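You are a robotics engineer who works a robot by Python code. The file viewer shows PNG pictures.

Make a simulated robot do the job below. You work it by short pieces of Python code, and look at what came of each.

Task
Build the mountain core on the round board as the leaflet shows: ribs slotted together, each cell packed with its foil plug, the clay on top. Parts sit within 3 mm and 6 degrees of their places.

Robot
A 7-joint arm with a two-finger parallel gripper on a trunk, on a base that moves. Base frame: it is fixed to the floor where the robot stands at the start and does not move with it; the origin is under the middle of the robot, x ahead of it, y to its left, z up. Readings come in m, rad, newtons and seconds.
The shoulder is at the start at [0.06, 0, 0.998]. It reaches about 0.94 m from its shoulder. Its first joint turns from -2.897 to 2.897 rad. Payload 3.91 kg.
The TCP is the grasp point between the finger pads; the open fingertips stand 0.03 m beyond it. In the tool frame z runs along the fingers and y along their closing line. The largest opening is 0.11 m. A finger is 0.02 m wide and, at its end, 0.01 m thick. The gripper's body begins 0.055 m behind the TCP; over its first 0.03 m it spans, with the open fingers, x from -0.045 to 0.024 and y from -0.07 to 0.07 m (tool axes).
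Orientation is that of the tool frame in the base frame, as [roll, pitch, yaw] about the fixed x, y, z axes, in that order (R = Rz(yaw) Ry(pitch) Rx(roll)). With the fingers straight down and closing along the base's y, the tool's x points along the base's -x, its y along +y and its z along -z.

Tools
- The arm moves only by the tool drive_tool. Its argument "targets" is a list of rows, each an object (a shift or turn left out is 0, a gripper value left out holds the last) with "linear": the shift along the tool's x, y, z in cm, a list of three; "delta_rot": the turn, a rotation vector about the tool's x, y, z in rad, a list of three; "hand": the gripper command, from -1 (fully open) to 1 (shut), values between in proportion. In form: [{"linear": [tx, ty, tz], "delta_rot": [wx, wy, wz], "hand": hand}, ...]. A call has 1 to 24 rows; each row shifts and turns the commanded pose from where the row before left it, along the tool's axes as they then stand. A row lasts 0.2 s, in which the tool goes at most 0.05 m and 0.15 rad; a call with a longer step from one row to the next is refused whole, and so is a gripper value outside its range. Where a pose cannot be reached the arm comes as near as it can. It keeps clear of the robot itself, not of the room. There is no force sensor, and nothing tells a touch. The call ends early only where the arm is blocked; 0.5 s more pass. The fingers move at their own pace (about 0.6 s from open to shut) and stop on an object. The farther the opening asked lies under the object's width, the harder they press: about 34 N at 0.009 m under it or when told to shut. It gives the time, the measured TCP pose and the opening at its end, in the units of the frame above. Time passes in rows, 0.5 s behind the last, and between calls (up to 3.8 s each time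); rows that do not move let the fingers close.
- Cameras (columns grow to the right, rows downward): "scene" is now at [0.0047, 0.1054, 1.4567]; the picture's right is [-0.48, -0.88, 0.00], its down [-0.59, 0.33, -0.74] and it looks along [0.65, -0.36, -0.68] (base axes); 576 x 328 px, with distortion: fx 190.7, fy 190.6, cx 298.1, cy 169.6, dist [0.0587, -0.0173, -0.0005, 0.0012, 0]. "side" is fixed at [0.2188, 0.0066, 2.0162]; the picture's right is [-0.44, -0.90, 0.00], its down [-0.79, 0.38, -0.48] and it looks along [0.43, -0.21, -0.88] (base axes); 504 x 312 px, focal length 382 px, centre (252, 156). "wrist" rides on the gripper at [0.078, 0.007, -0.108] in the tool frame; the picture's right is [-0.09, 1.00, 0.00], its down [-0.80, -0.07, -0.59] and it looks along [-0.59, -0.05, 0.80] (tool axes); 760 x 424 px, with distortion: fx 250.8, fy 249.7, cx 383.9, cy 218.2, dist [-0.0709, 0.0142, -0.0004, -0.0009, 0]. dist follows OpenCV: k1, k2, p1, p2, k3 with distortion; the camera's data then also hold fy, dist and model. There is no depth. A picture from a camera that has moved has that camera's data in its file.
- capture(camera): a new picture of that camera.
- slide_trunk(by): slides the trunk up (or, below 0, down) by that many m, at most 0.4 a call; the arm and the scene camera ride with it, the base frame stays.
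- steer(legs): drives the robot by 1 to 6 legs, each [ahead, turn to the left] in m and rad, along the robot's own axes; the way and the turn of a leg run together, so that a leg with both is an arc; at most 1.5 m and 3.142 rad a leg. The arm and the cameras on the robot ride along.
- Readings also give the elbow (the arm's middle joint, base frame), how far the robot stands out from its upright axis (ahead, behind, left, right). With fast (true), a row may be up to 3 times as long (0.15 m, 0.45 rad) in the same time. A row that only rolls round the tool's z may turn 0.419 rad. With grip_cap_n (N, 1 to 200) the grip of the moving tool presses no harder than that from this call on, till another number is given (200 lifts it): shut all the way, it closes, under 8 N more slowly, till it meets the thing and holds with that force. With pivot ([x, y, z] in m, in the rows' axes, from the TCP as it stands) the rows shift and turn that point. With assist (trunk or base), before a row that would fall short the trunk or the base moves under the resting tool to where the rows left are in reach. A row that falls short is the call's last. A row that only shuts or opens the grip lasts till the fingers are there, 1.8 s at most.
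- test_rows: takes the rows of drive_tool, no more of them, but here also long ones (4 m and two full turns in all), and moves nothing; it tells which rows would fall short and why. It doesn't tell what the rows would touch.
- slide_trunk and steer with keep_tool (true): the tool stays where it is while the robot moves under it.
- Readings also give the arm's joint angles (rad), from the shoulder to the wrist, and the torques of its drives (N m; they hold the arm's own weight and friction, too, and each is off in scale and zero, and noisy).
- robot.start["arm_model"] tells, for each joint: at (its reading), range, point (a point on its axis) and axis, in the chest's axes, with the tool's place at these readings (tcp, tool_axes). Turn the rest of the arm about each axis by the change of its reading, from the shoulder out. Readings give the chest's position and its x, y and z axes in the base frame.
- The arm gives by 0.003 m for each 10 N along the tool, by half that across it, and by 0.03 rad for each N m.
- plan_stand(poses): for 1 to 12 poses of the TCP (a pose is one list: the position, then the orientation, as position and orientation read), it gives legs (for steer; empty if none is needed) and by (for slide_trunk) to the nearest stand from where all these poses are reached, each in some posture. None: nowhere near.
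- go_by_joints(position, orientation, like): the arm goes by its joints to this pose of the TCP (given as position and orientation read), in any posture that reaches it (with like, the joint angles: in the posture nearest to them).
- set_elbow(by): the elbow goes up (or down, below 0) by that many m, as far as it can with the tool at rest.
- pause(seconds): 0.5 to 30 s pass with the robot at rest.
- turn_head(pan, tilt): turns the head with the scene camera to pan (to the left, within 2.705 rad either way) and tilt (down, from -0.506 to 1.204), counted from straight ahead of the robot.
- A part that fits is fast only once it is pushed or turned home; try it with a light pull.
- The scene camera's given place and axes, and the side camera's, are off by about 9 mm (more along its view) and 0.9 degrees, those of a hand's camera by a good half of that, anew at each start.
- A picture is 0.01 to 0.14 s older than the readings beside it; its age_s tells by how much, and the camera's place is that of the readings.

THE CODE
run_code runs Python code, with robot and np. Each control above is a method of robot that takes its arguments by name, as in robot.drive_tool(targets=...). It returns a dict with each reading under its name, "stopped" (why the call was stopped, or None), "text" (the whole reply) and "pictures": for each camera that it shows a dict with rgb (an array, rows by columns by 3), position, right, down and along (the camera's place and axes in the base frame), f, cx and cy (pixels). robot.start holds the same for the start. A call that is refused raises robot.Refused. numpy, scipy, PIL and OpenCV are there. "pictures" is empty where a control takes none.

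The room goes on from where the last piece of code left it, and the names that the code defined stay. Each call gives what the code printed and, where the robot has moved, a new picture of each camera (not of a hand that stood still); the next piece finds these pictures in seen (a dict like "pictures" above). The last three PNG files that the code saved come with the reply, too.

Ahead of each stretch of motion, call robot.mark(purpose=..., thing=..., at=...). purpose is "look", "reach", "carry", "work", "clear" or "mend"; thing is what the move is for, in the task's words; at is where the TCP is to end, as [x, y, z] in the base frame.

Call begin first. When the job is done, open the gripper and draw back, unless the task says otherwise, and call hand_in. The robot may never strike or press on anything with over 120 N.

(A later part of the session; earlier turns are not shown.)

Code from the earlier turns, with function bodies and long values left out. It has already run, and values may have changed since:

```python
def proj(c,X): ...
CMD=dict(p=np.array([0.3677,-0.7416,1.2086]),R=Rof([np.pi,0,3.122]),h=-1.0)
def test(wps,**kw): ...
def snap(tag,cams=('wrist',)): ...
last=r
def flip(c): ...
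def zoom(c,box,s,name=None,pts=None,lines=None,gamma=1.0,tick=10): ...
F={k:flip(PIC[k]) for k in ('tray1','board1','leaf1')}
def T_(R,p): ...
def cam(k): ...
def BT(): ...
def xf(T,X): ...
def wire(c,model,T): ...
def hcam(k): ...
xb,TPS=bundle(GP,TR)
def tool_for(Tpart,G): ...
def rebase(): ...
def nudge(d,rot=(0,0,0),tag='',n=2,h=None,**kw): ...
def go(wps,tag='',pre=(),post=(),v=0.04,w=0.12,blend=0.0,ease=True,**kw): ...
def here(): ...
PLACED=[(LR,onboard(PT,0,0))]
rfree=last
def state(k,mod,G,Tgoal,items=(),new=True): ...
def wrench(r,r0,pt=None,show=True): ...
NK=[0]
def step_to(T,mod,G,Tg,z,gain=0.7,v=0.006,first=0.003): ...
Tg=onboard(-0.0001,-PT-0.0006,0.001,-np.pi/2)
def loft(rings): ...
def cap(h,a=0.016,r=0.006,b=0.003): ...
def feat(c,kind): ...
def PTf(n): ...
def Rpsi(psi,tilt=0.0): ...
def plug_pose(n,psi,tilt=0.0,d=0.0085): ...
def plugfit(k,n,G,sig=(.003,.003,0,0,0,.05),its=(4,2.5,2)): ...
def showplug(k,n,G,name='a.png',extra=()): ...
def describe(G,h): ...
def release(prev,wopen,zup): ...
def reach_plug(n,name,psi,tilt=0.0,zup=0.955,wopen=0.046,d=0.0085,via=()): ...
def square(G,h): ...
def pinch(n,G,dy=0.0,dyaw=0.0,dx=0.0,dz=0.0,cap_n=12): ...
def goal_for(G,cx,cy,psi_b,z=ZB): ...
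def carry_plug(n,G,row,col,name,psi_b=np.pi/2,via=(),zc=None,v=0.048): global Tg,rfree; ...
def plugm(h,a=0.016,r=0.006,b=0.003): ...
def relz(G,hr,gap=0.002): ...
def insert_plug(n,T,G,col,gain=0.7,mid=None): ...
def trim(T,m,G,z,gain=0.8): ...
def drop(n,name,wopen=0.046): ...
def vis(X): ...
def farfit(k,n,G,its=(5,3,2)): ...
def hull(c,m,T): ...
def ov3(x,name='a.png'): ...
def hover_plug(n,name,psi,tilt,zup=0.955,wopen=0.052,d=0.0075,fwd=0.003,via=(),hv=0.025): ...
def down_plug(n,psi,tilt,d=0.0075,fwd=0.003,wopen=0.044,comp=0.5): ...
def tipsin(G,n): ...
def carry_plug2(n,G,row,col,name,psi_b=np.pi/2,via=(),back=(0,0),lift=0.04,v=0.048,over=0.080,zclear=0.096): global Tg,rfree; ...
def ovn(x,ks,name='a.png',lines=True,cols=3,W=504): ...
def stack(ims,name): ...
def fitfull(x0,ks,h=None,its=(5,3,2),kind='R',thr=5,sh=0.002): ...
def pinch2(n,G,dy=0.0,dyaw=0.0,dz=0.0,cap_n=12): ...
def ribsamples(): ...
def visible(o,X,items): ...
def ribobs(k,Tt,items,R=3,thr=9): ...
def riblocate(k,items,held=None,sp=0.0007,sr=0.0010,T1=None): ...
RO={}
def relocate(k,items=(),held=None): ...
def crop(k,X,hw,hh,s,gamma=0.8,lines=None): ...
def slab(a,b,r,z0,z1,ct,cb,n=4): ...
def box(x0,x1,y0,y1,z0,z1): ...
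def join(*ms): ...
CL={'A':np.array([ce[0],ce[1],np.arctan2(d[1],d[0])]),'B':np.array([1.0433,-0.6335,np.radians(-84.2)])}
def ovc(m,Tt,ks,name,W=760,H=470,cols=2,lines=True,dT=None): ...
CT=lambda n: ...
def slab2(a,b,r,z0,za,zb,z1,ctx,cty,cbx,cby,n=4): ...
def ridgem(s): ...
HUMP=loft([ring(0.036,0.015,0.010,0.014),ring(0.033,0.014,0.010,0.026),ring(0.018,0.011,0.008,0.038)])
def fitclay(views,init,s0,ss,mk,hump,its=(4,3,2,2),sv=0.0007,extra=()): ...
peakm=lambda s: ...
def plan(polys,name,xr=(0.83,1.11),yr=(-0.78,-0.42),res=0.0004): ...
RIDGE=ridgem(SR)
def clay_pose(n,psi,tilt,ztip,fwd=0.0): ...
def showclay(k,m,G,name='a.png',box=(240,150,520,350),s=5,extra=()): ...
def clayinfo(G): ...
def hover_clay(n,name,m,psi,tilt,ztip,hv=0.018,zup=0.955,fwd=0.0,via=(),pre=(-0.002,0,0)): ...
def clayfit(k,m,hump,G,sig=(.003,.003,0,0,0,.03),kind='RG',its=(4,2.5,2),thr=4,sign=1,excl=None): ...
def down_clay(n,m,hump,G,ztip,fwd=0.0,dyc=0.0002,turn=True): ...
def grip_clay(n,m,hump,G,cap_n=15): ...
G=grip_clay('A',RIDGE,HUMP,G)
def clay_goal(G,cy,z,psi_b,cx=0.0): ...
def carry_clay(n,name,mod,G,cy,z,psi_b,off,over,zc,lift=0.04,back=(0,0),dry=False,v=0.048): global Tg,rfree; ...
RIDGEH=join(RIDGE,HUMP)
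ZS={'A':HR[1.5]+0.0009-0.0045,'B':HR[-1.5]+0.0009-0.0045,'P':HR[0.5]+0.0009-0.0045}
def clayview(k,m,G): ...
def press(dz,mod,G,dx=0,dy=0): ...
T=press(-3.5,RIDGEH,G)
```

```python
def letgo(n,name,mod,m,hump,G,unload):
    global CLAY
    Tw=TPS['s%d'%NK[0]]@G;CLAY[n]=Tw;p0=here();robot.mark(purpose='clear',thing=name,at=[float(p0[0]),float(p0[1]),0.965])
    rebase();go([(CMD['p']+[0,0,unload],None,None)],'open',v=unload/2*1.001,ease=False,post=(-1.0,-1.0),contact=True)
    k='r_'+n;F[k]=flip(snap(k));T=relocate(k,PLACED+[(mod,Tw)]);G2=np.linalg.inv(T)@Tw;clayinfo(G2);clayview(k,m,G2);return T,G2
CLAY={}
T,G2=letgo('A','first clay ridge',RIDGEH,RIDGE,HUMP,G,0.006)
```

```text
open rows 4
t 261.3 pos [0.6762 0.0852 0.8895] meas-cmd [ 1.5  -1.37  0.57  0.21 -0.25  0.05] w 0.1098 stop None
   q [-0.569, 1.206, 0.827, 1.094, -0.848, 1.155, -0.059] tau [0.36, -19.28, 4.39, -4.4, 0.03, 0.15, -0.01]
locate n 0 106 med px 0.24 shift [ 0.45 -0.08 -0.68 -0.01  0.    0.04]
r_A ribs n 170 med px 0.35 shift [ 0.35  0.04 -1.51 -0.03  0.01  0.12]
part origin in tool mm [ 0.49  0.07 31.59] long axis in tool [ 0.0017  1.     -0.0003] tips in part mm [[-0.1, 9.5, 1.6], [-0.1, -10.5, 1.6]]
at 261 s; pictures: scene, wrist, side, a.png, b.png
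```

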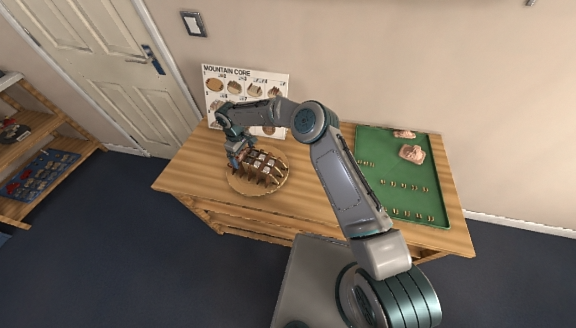

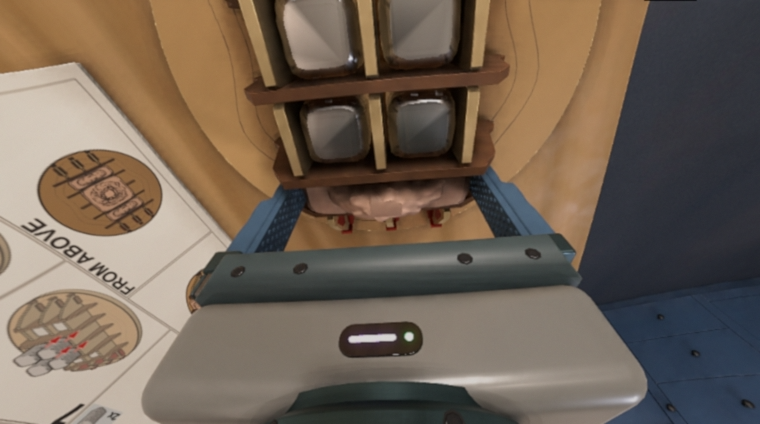

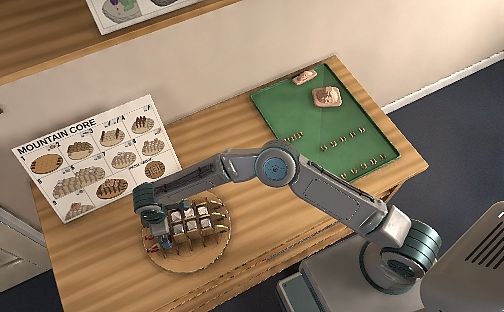

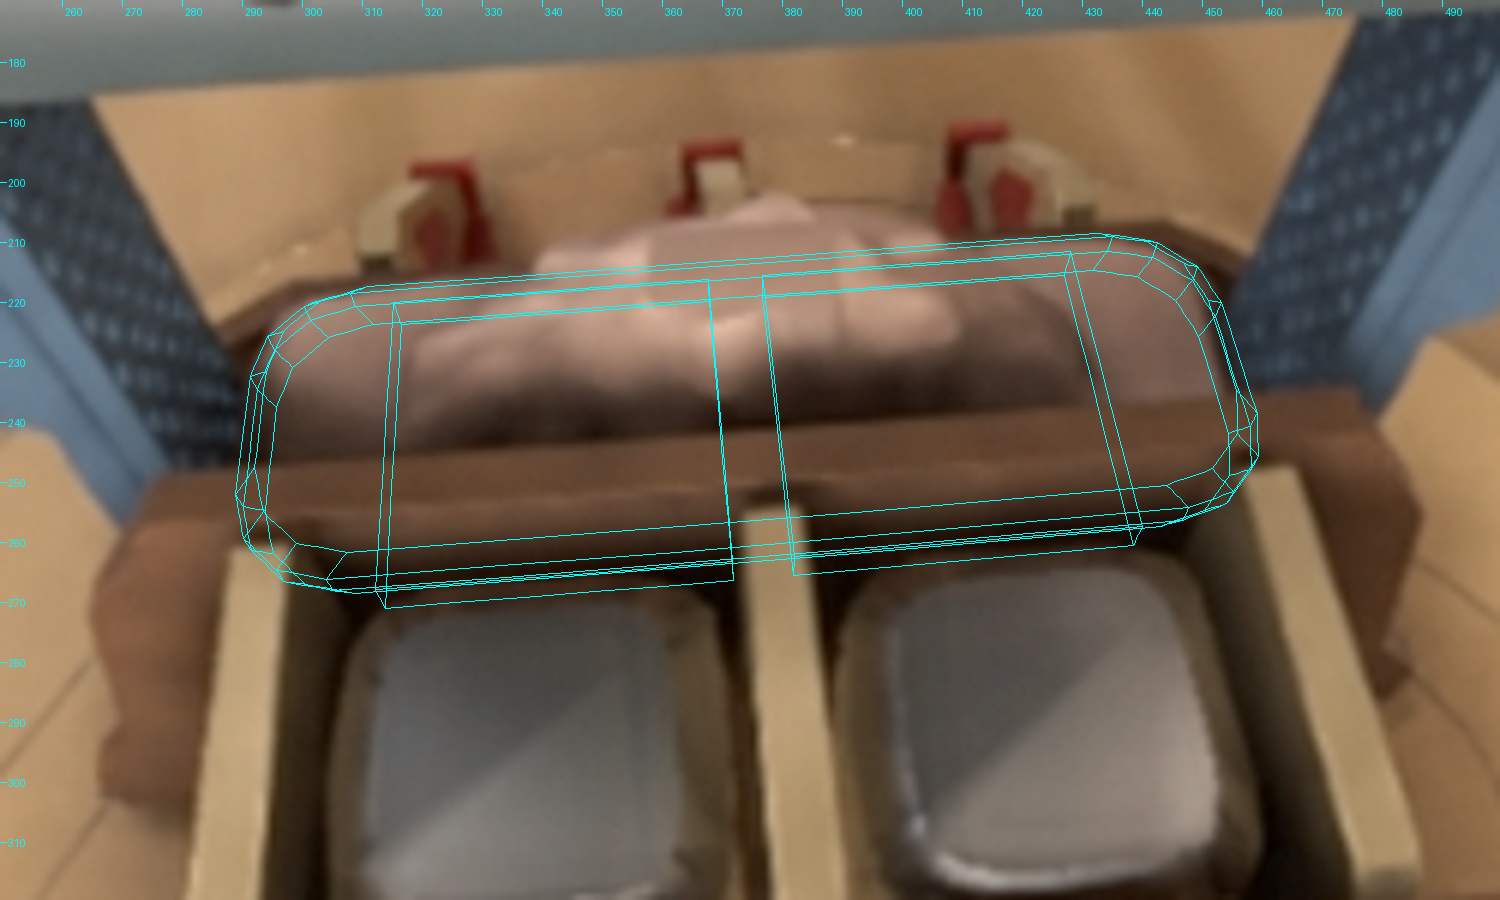

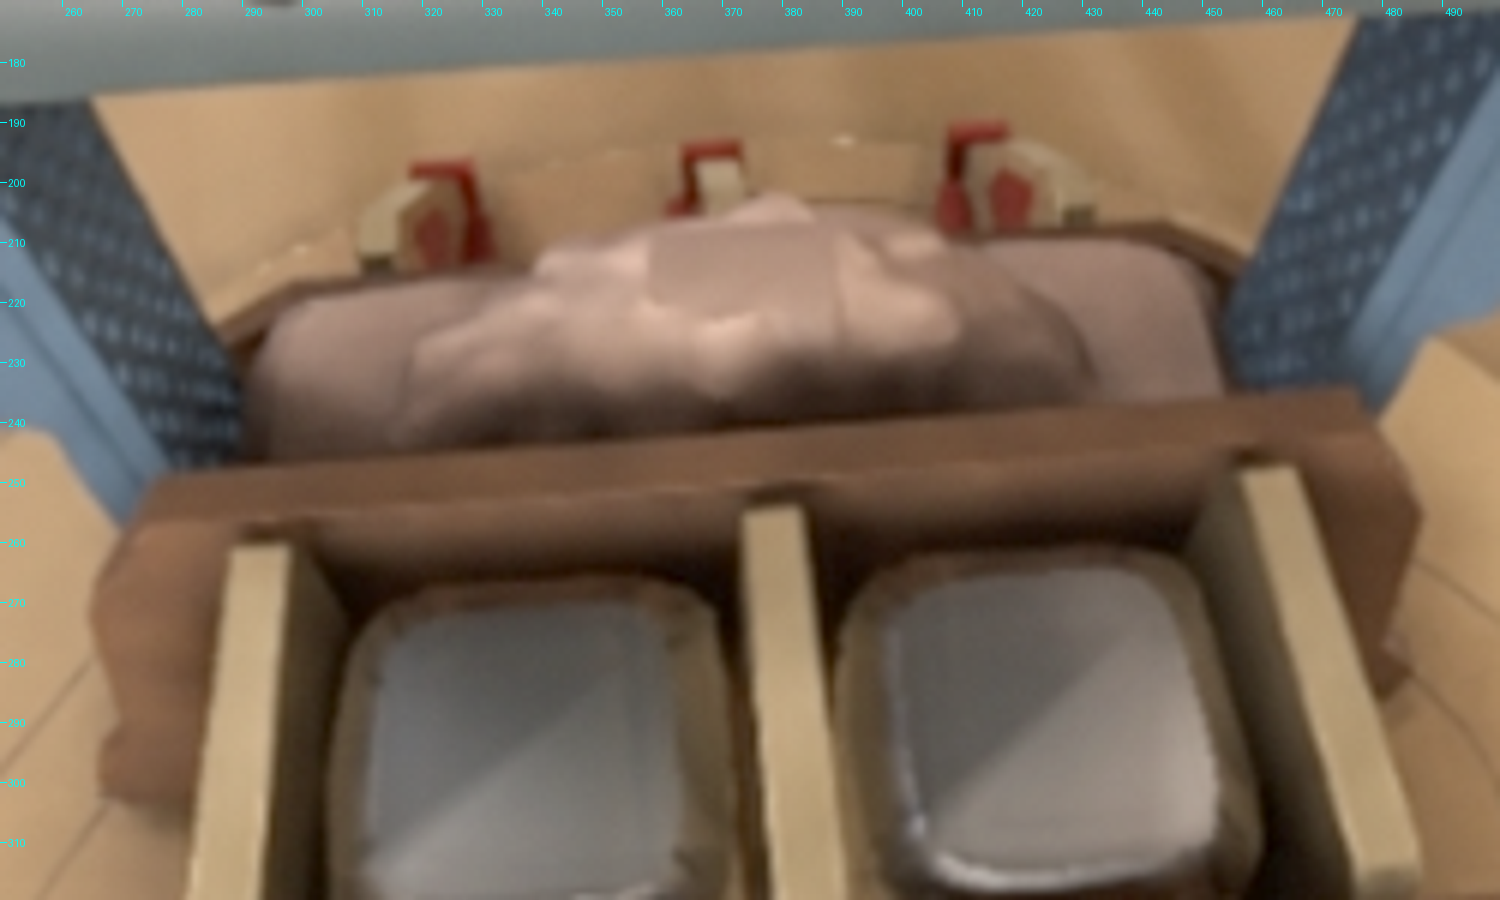

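```python
def liftoff(n,mod,m,h=0.045,dx=0.0003):
    rebase();p=CMD['p']+BT()[:3,0]*dx
    go([(p+[0,0,0.012],None,None),(p+[0,0,h],None,None)],'up',v=[0.006,0.022])
    k='u_'+n;F[k]=flip(snap(k));T=relocate(k,PLACED+[(mod,CLAY[n])]);G2=np.linalg.inv(T)@CLAY[n]
    u,v=proj(hcam(k),xf(G2,[0,0,0.012]))[0];box=(u-105,v-60,u+105,v+60)
    showclay(k,m,G2,box=box,s=7);zoom(F[k],box,7,'b.png',gamma=0.7);return T,G2
T,G2=liftoff('A',RIDGEH,RIDGE,h=0.06)
```

```text
up rows 6
t 262.9 pos [0.6777 0.0857 0.9502] meas-cmd [ 2.47 -0.76  2.07  0.26 -0.26  0.04] w 0.1098 stop None
   q [-0.565, 1.122, 0.852, 1.073, -0.796, 1.243, -0.086] tau [0.7, -18.93, 4.84, -4.42, 0.1, 0.16, -0.02]
locate n 0 126 med px 0.2 shift [-0.46  0.26  0.18  0.    0.01  0.02]
u_A ribs n 201 med px 0.33 shift [-0.49  0.32 -1.24 -0.01  0.01  0.02]
at 263 s; pictures: scene, wrist, side, a.png, b.png
```

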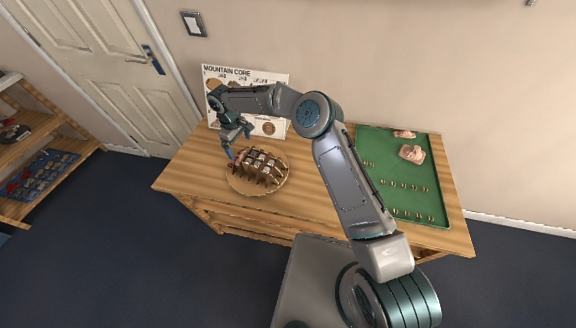

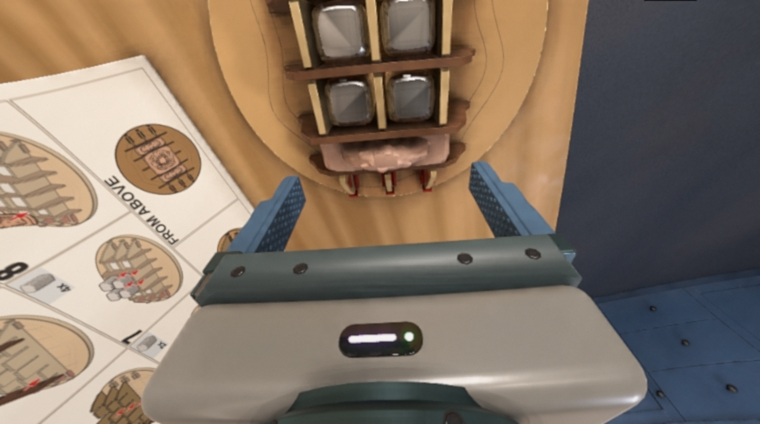

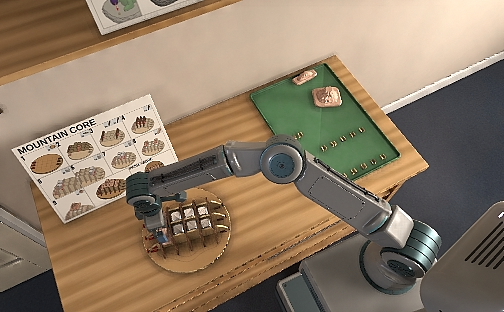

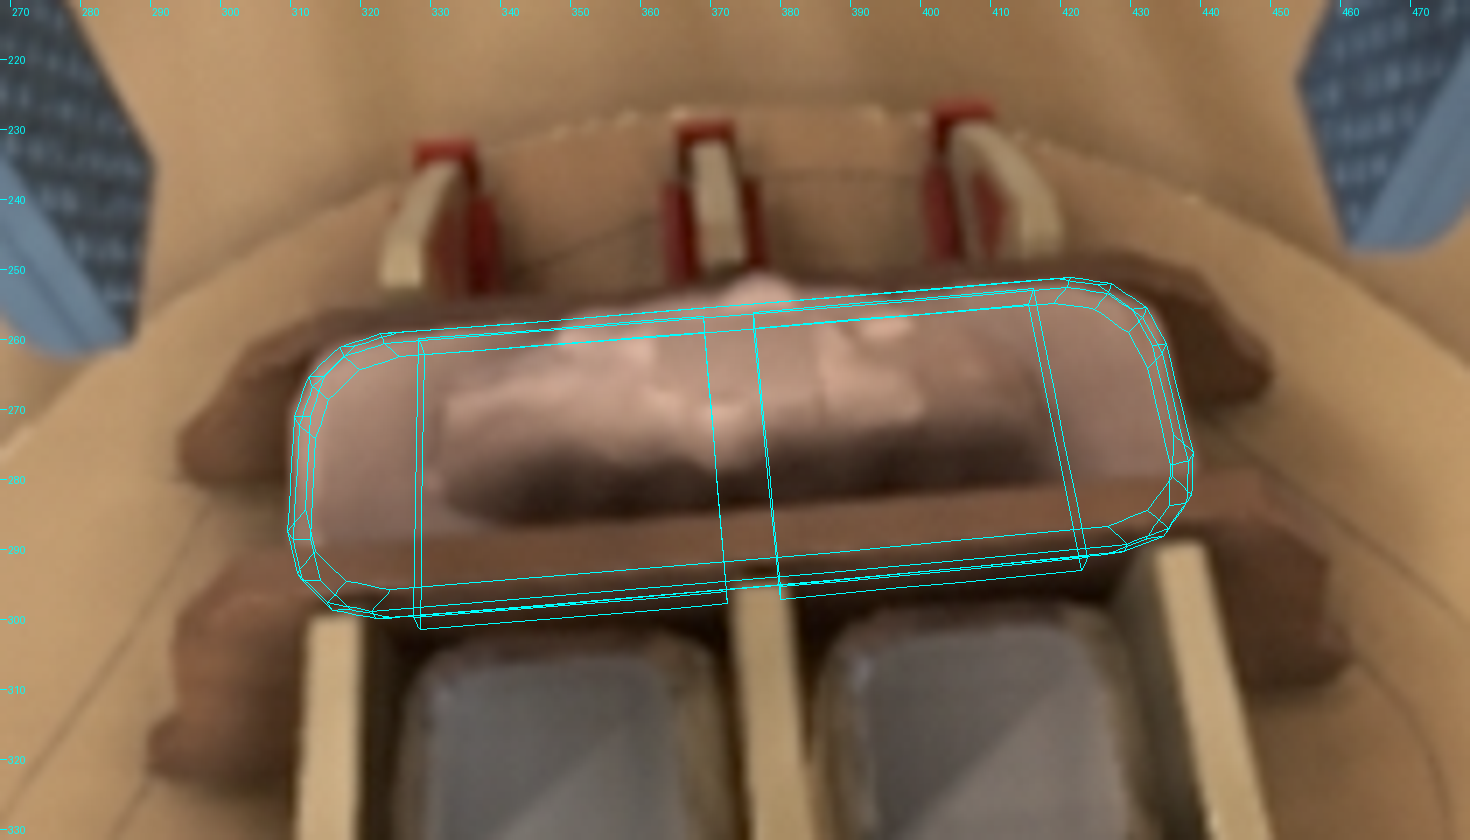

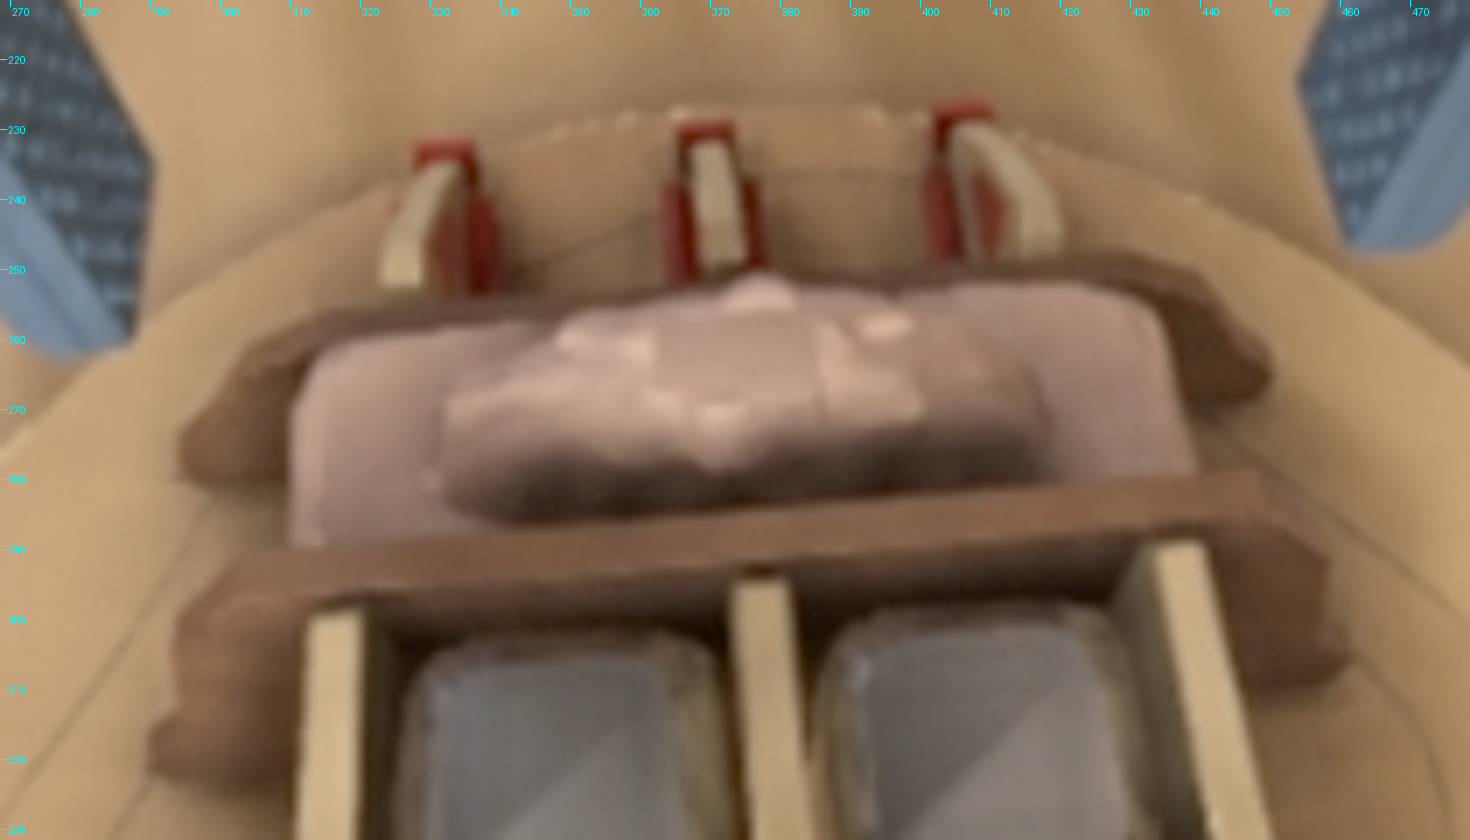

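```python
PLACED.append((RIDGEH,CLAY['A']))
psiB=CL['B'][2]+np.pi/2;tB=np.radians(24);pg,Rg=clay_pose('B',psiB,tB,0.0062,0.0025);p0=here()
Gx=np.linalg.inv(T_(Rg,pg))@CT('B');Tx=clay_goal(Gx,-0.0634,ZS['B'],np.pi/2);p,R=tool_for(Tx,Gx)
t=test([([p0[0],p0[1],0.955],None,None),([pg[0]-0.015,pg[1]+0.03,0.925],Rg,None),(pg,Rg,None),(pg+[-0.01,0,0.1],Rg,None),(p+[0,0,0.06],R,None),(p,R,None)],v=0.12,w=0.4)
if 'every row' in t['text']:
    G=hover_clay('B','second clay ridge',RIDGE,psiB,tB,0.0062,fwd=0.0025,zup=0.958)
    G2=clayfit('h_B',RIDGE,HUMP,G);clayinfo(G2);showclay('h_B',RIDGE,G2,box=(260,200,490,330),s=6)
```

```text
16 every row is in reach
to B rows 21
t 267.5 pos [ 1.0365 -0.6355  0.8567] meas-cmd [ 3.43 -0.37 -1.1   0.27 -0.11  0.07] w 0.1098 stop None
   q [0.496, 1.361, 0.689, 0.763, -0.653, 0.775, -0.173] tau [0.28, -21.52, 3.38, -4.44, 0.04, -0.45, 0.06]
part origin in tool mm [13.46 -0.24 49.78] long axis in tool [-0.     -1.     -0.0046] tips in part mm [[-0.1, -4.9, 19.5], [-0.1, 13.3, 27.6]]
fit n [110] med 0.2 d mm [-1.12  0.33  0.  ] deg [ 0.    0.   -0.11] sd [0.07 0.06 0.  ] [0.   0.   0.12]
part origin in tool mm [13.16  0.88 49.92] long axis in tool [ 0.0017 -1.     -0.0054] tips in part mm [[1.0, -5.3, 19.5], [0.9, 13.0, 27.6]]
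at 268 s; pictures: scene, wrist, side, a.png
```

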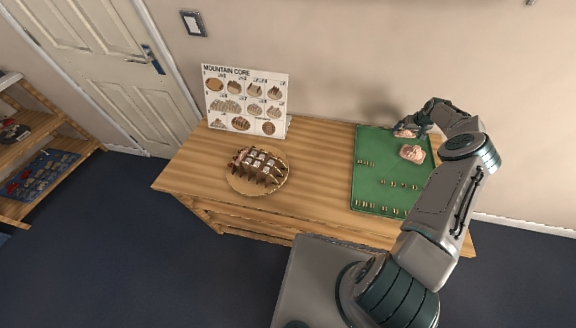

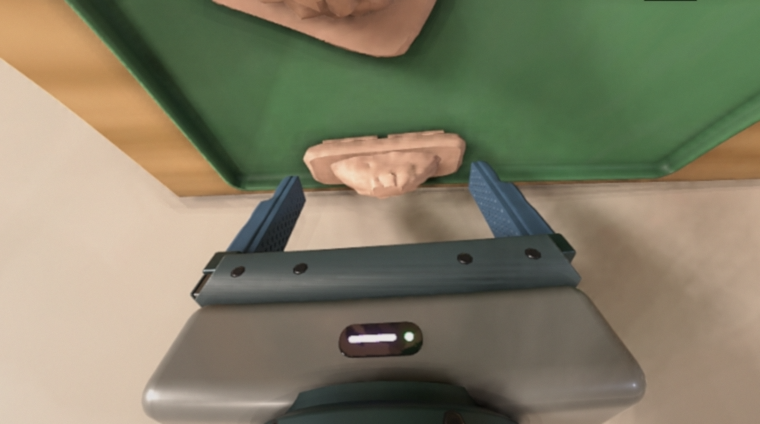

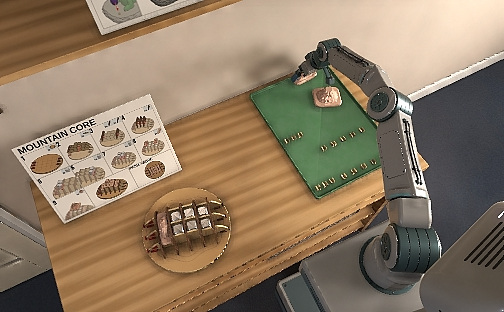

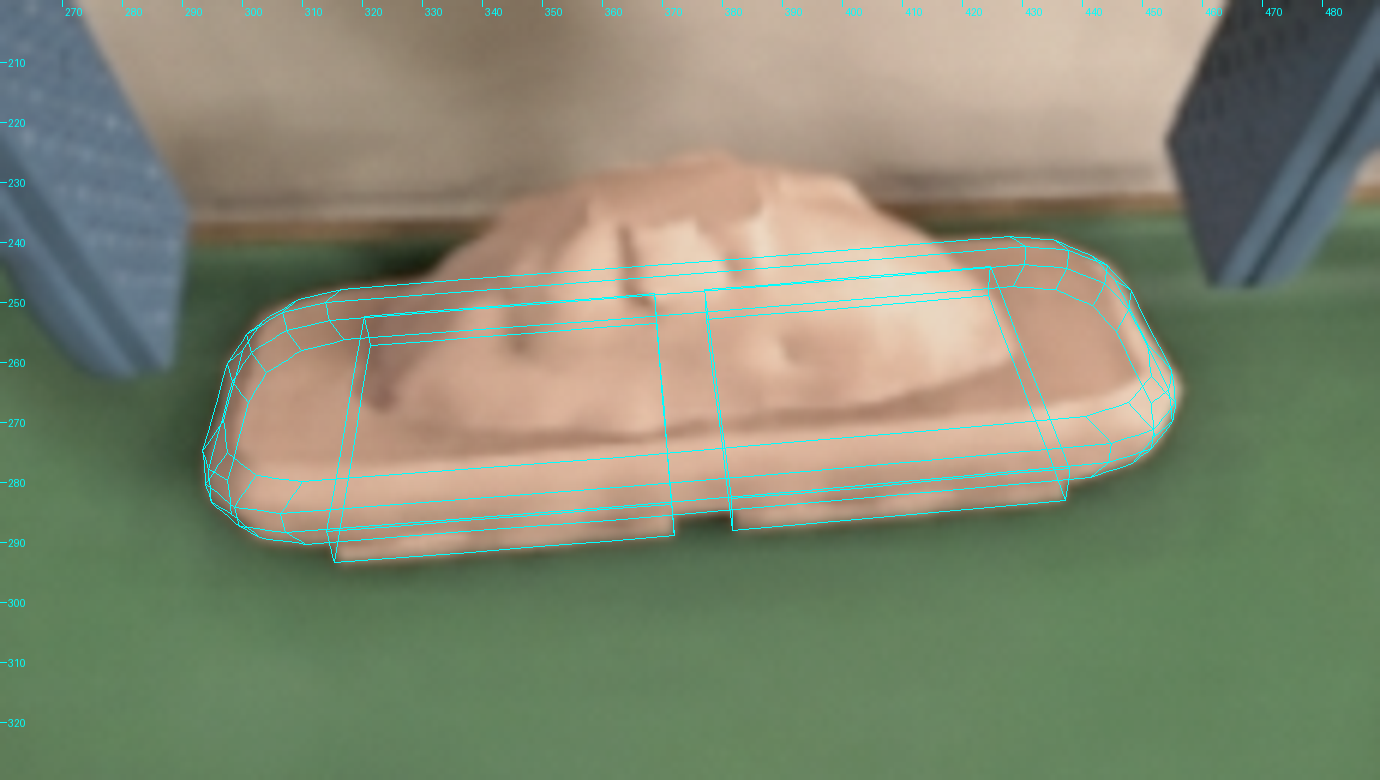

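```python
r0=last
G=down_clay('B',RIDGE,HUMP,G2,0.0066,fwd=0.0025,dyc=0.0);wrench(last,r0,here());zoom(F['d_B'],(260,190,490,300),6,'b.png',gamma=0.6)
```

```text
shift mm [ -1.5   0.8 -17. ] turn -0.22
down rows 4
t 268.7 pos [ 1.0337 -0.6336  0.8401] meas-cmd [ 2.77  0.85 -0.81  0.21 -0.13  0.24] w 0.1098 stop None
   q [0.492, 1.381, 0.677, 0.768, -0.654, 0.747, -0.169] tau [0.61, -21.09, 3.55, -4.77, 0.18, -0.32, 0.02]
part origin in tool mm [ 4.34 -0.19 35.39] long axis in tool [ 0.0025 -1.     -0.0043] tips in part mm [[-0.2, -7.4, 2.6], [-0.2, 10.9, 10.8]]
fit n [85] med 0.17 d mm [ 0.54 -0.22  0.  ] deg [0.   0.   0.09] sd [0.11 0.06 0.  ] [0.   0.   0.13]
part origin in tool mm [ 4.54 -0.73 35.3 ] long axis in tool [ 0.001  -1.     -0.0037] tips in part mm [[-0.7, -7.1, 2.6], [-0.7, 11.1, 10.8]]
force on tool (board axes) [ 0.47  0.41 -0.07 -0.21 -0.05 -0.11]
at 269 s; pictures: scene, wrist, side, a.png, b.png
```

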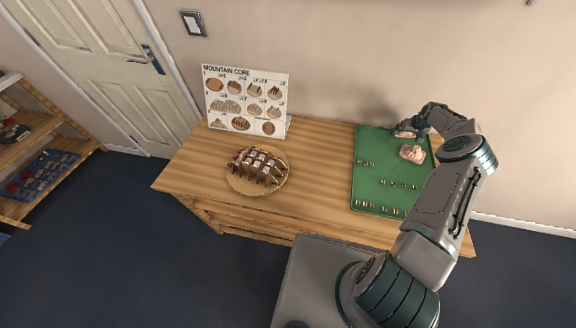

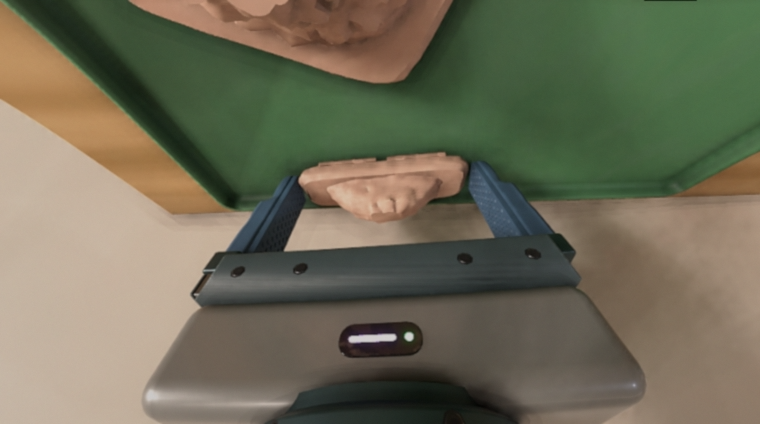

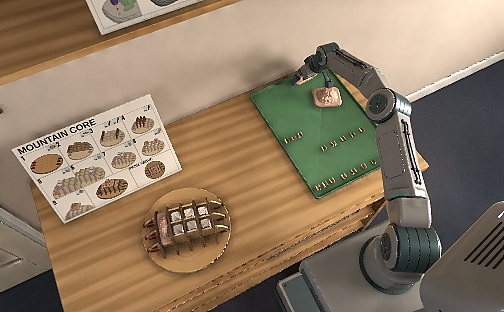

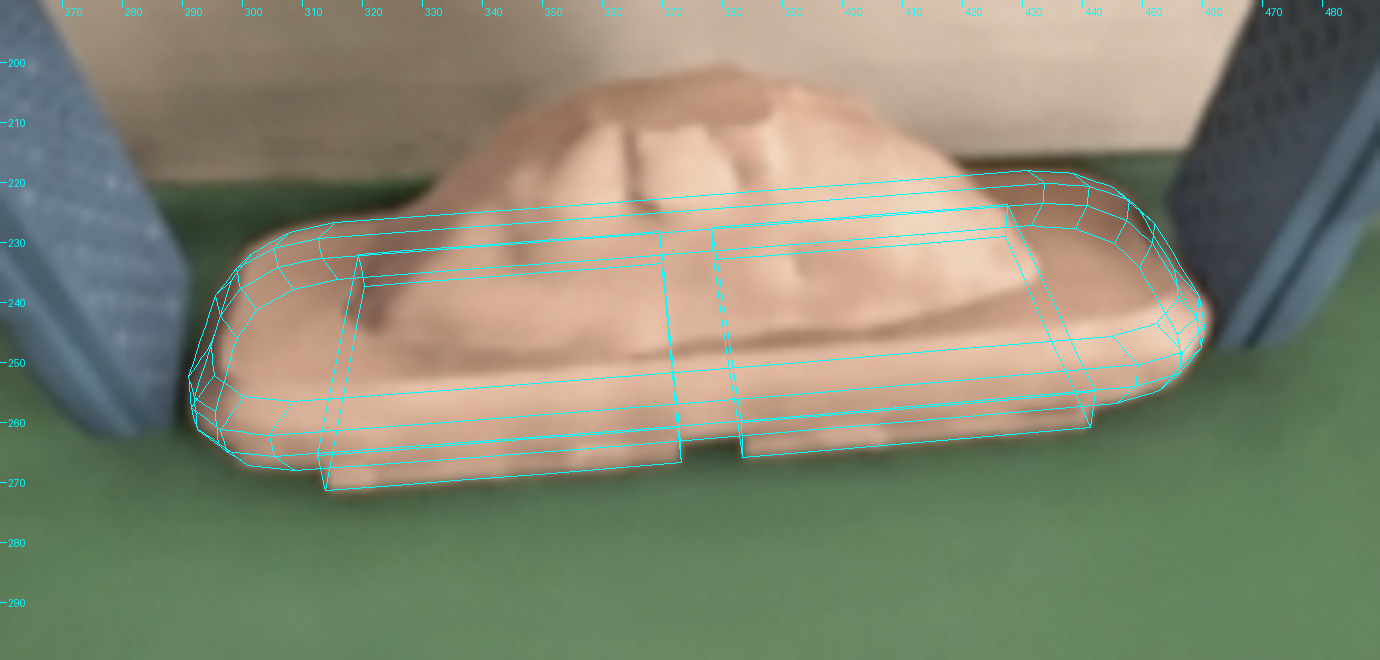

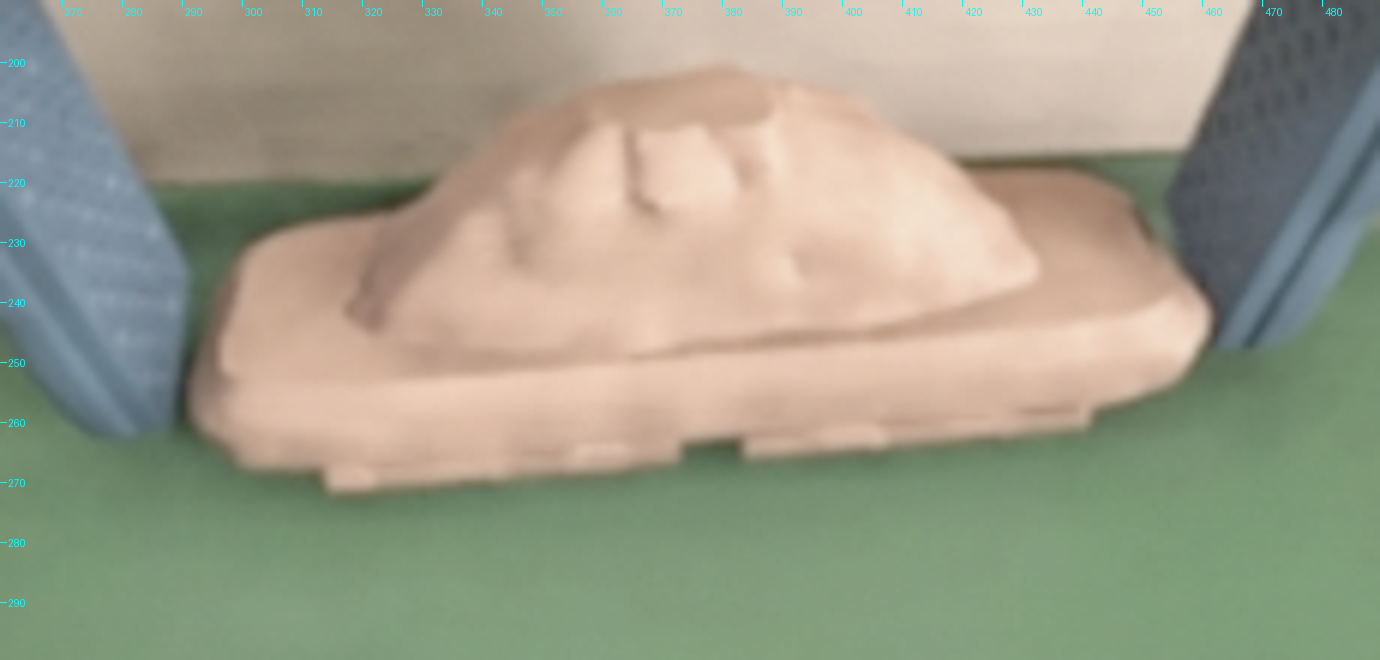

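```python
G=grip_clay('B',RIDGE,HUMP,G)
```

```text
t 269.2 pos [ 1.0337 -0.6338  0.8405] meas-cmd [ 2.73  1.09 -0.7   0.33 -0.03  0.27] w 0.1073 stop None
   q [0.49, 1.381, 0.675, 0.768, -0.654, 0.747, -0.166] tau [0.51, -21.15, 3.69, -4.84, 0.14, -0.33, -0.03]
fit n [80] med 0.17 d mm [-1.13 -0.29  0.  ] deg [0.   0.   0.04] sd [0.13 0.06 0.  ] [0.   0.   0.12]
part origin in tool mm [ 4.63  0.03 35.51] long axis in tool [-0.0024 -1.     -0.0039] tips in part mm [[0.0, -7.2, 2.8], [0.1, 11.1, 11.0]]
at 269 s; pictures: scene, wrist, side, a.png
```

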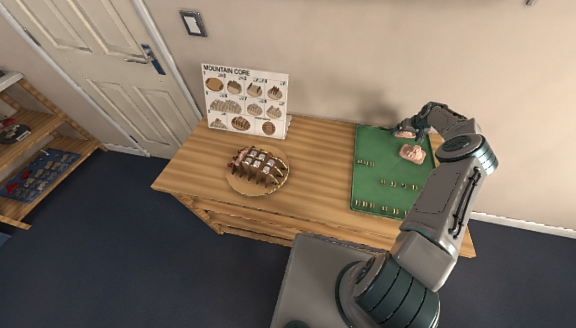

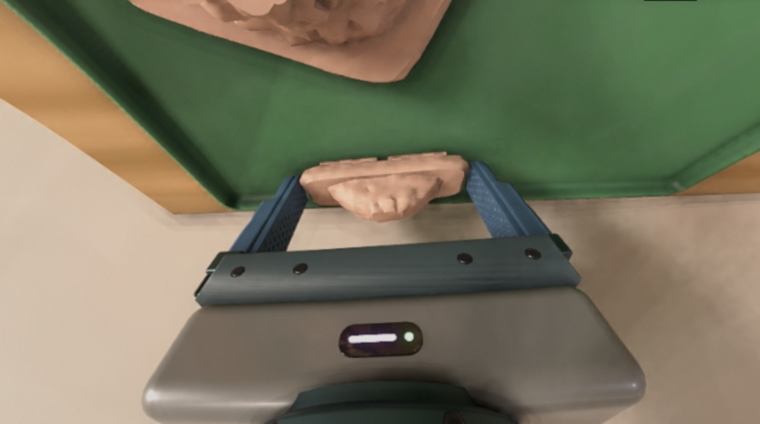

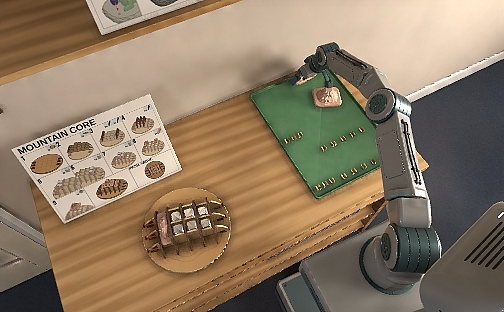

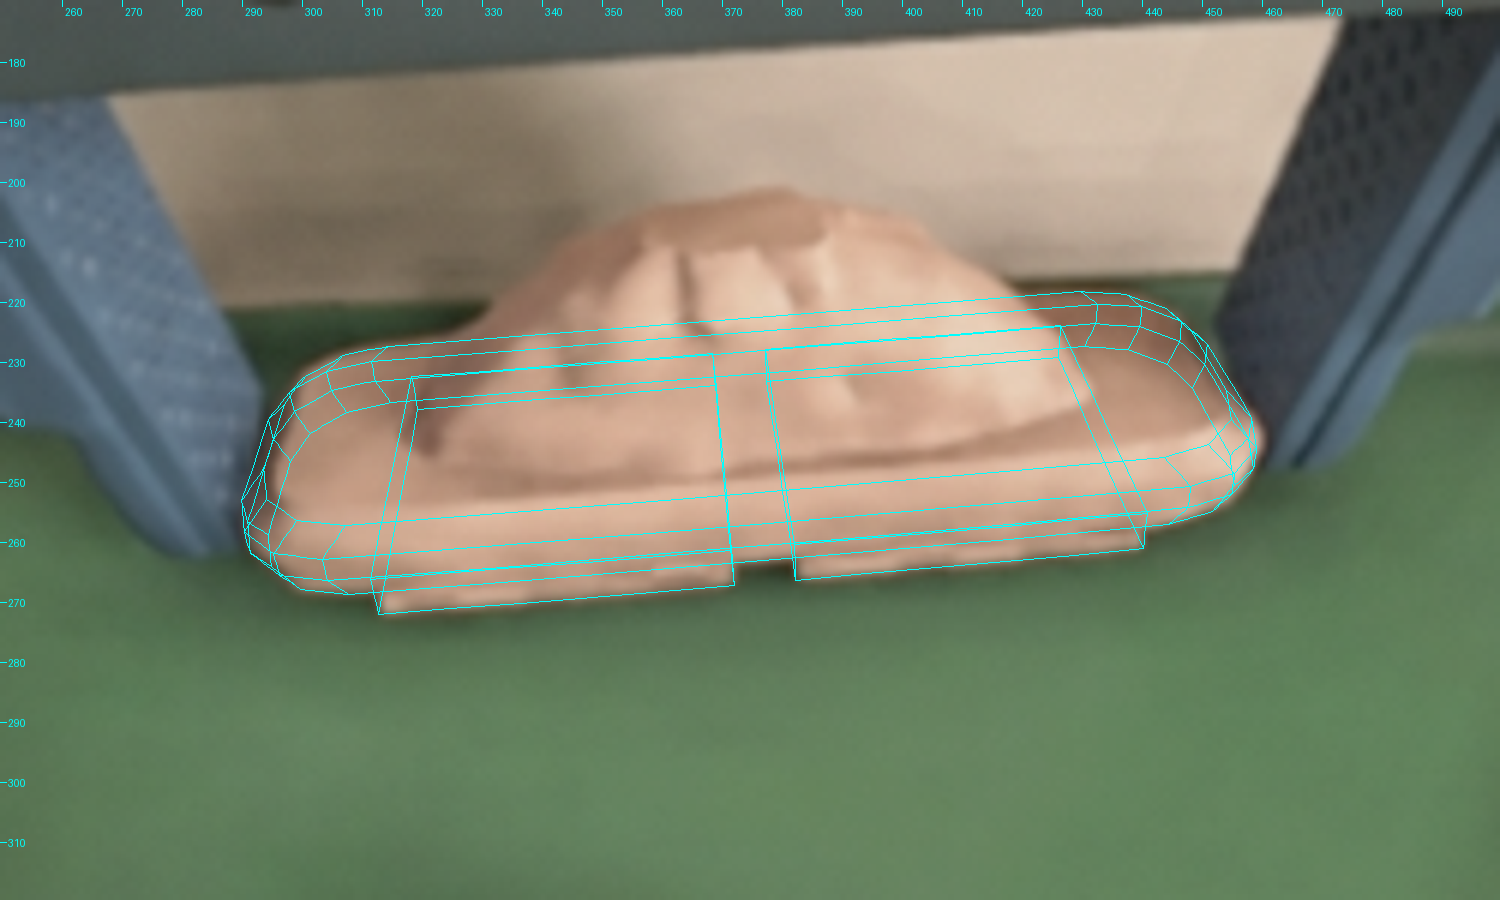

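```python
ZS['B']+=0.00115;ZS['P']+=0.00115
args=('B','second clay ridge',RIDGEH,G,-0.0635,ZS['B'],np.pi/2,(-0.0008,-0.0045,0),0.012,0.945)
t=carry_clay(*args,back=(-0.025,0.025),dry=True)
if 'every row' in t['text']:
    T=carry_clay(*args,back=(-0.025,0.025));k='p_B'
    showclay(k,RIDGE,G,box=(250,170,500,320),s=6);zoom(hcam(k),(200,165,560,424),4,'b.png',lines=sum([wire(cam(k),*p) for p in PLACED[:8]],[]),pts=RO[k])
```

```text
8 every row is in reach
carry rows 20
t 273.6 pos [ 0.6529 -0.0524  0.9167] meas-cmd [ 0.73  1.04  0.06  0.13  0.02 -0.19] w 0.1072 stop None
   q [-0.094, 0.84, 0.845, 1.936, -0.923, 0.374, 0.063] tau [0.16, -14.75, 4.31, -3.68, -0.05, -0.53, 0.06]
locate n 0 77 med px 0.21 shift [-0.33 -0.3   0.01  0.   -0.01  0.04]
p_B ribs n 91 med px 0.26 shift [-0.4   0.29 -0.07 -0.   -0.    0.01]
part - goal (mm, deg; board axes) [-0.46 -3.4  12.19  0.13  0.05 -0.14]
at 274 s; pictures: scene, wrist, side, a.png, b.png
```

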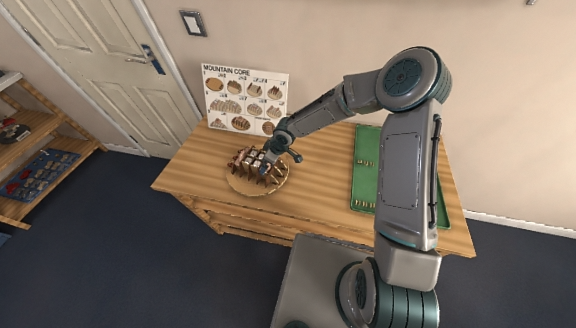

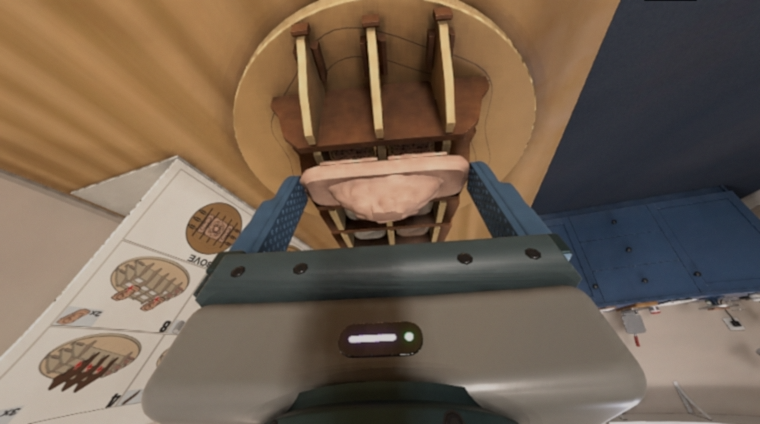

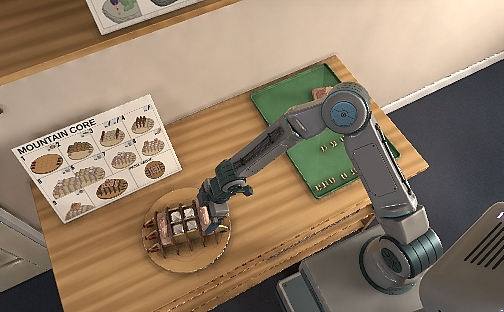

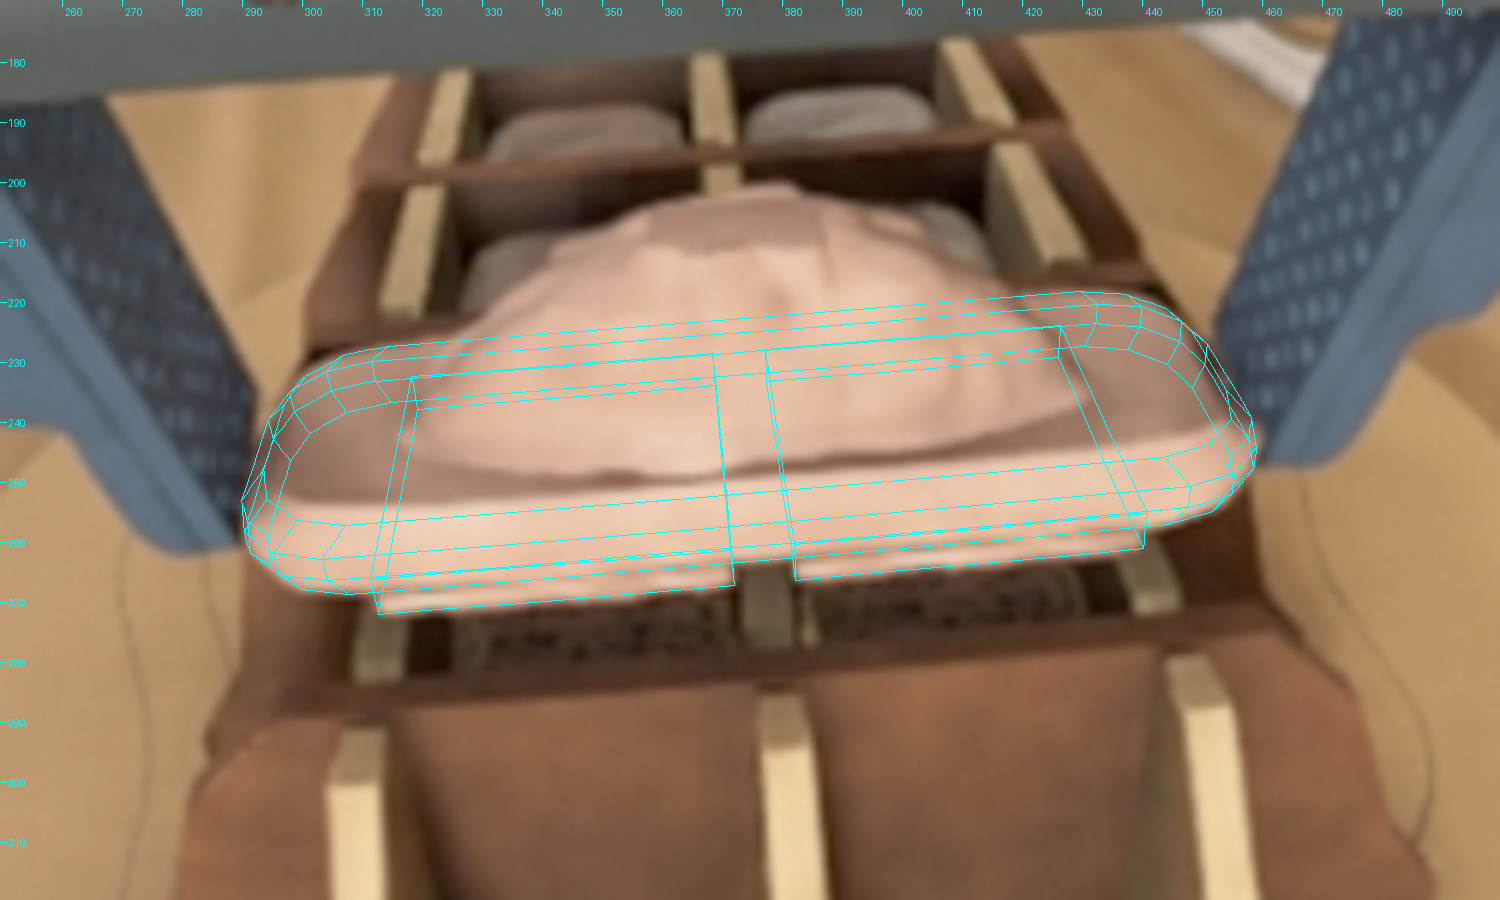

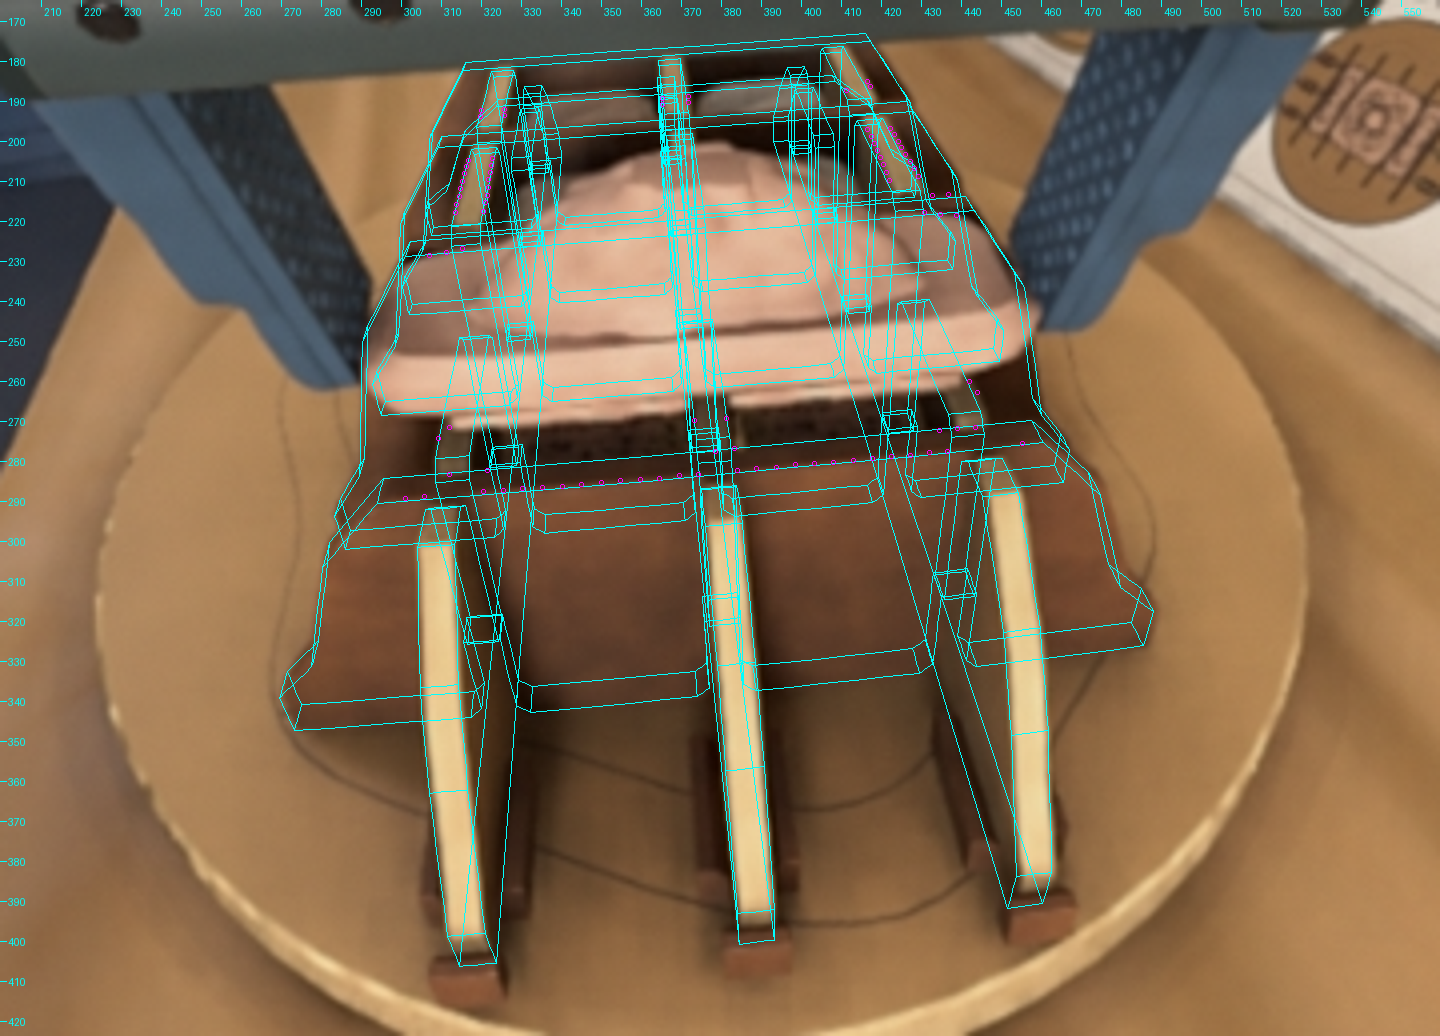

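```python
T,e,w=step_to(T,RIDGEH,G,Tg,0.0048,gain=0.85,v=0.005,first=0.003);clayview('s%d'%NK[0],RIDGE,G)
```

```text
down rows 3
t 274.6 pos [ 0.6543 -0.0501  0.9096] meas-cmd [ 1.07  0.4   0.26  0.13 -0.01  0.31] w 0.1072 stop None
   q [-0.106, 0.857, 0.833, 1.925, -0.932, 0.37, 0.056] tau [0.24, -14.85, 4.66, -3.27, -0.01, -0.52, 0.04]
locate n 0 70 med px 0.21 shift [-0.13 -0.73  0.04  0.   -0.    0.02]
s35 ribs n 71 med px 0.2 shift [-0.17 -0.06 -0.24 -0.   -0.    0.01]
part - goal (mm, deg; board axes) [ 0.66 -1.17  5.09  0.03 -0.04  0.43]
force on tool (board axes) [ 0.7   0.85 -0.87 -0.08 -0.   -0.03]
at 275 s; pictures: scene, wrist, side, a.png, b.png
```

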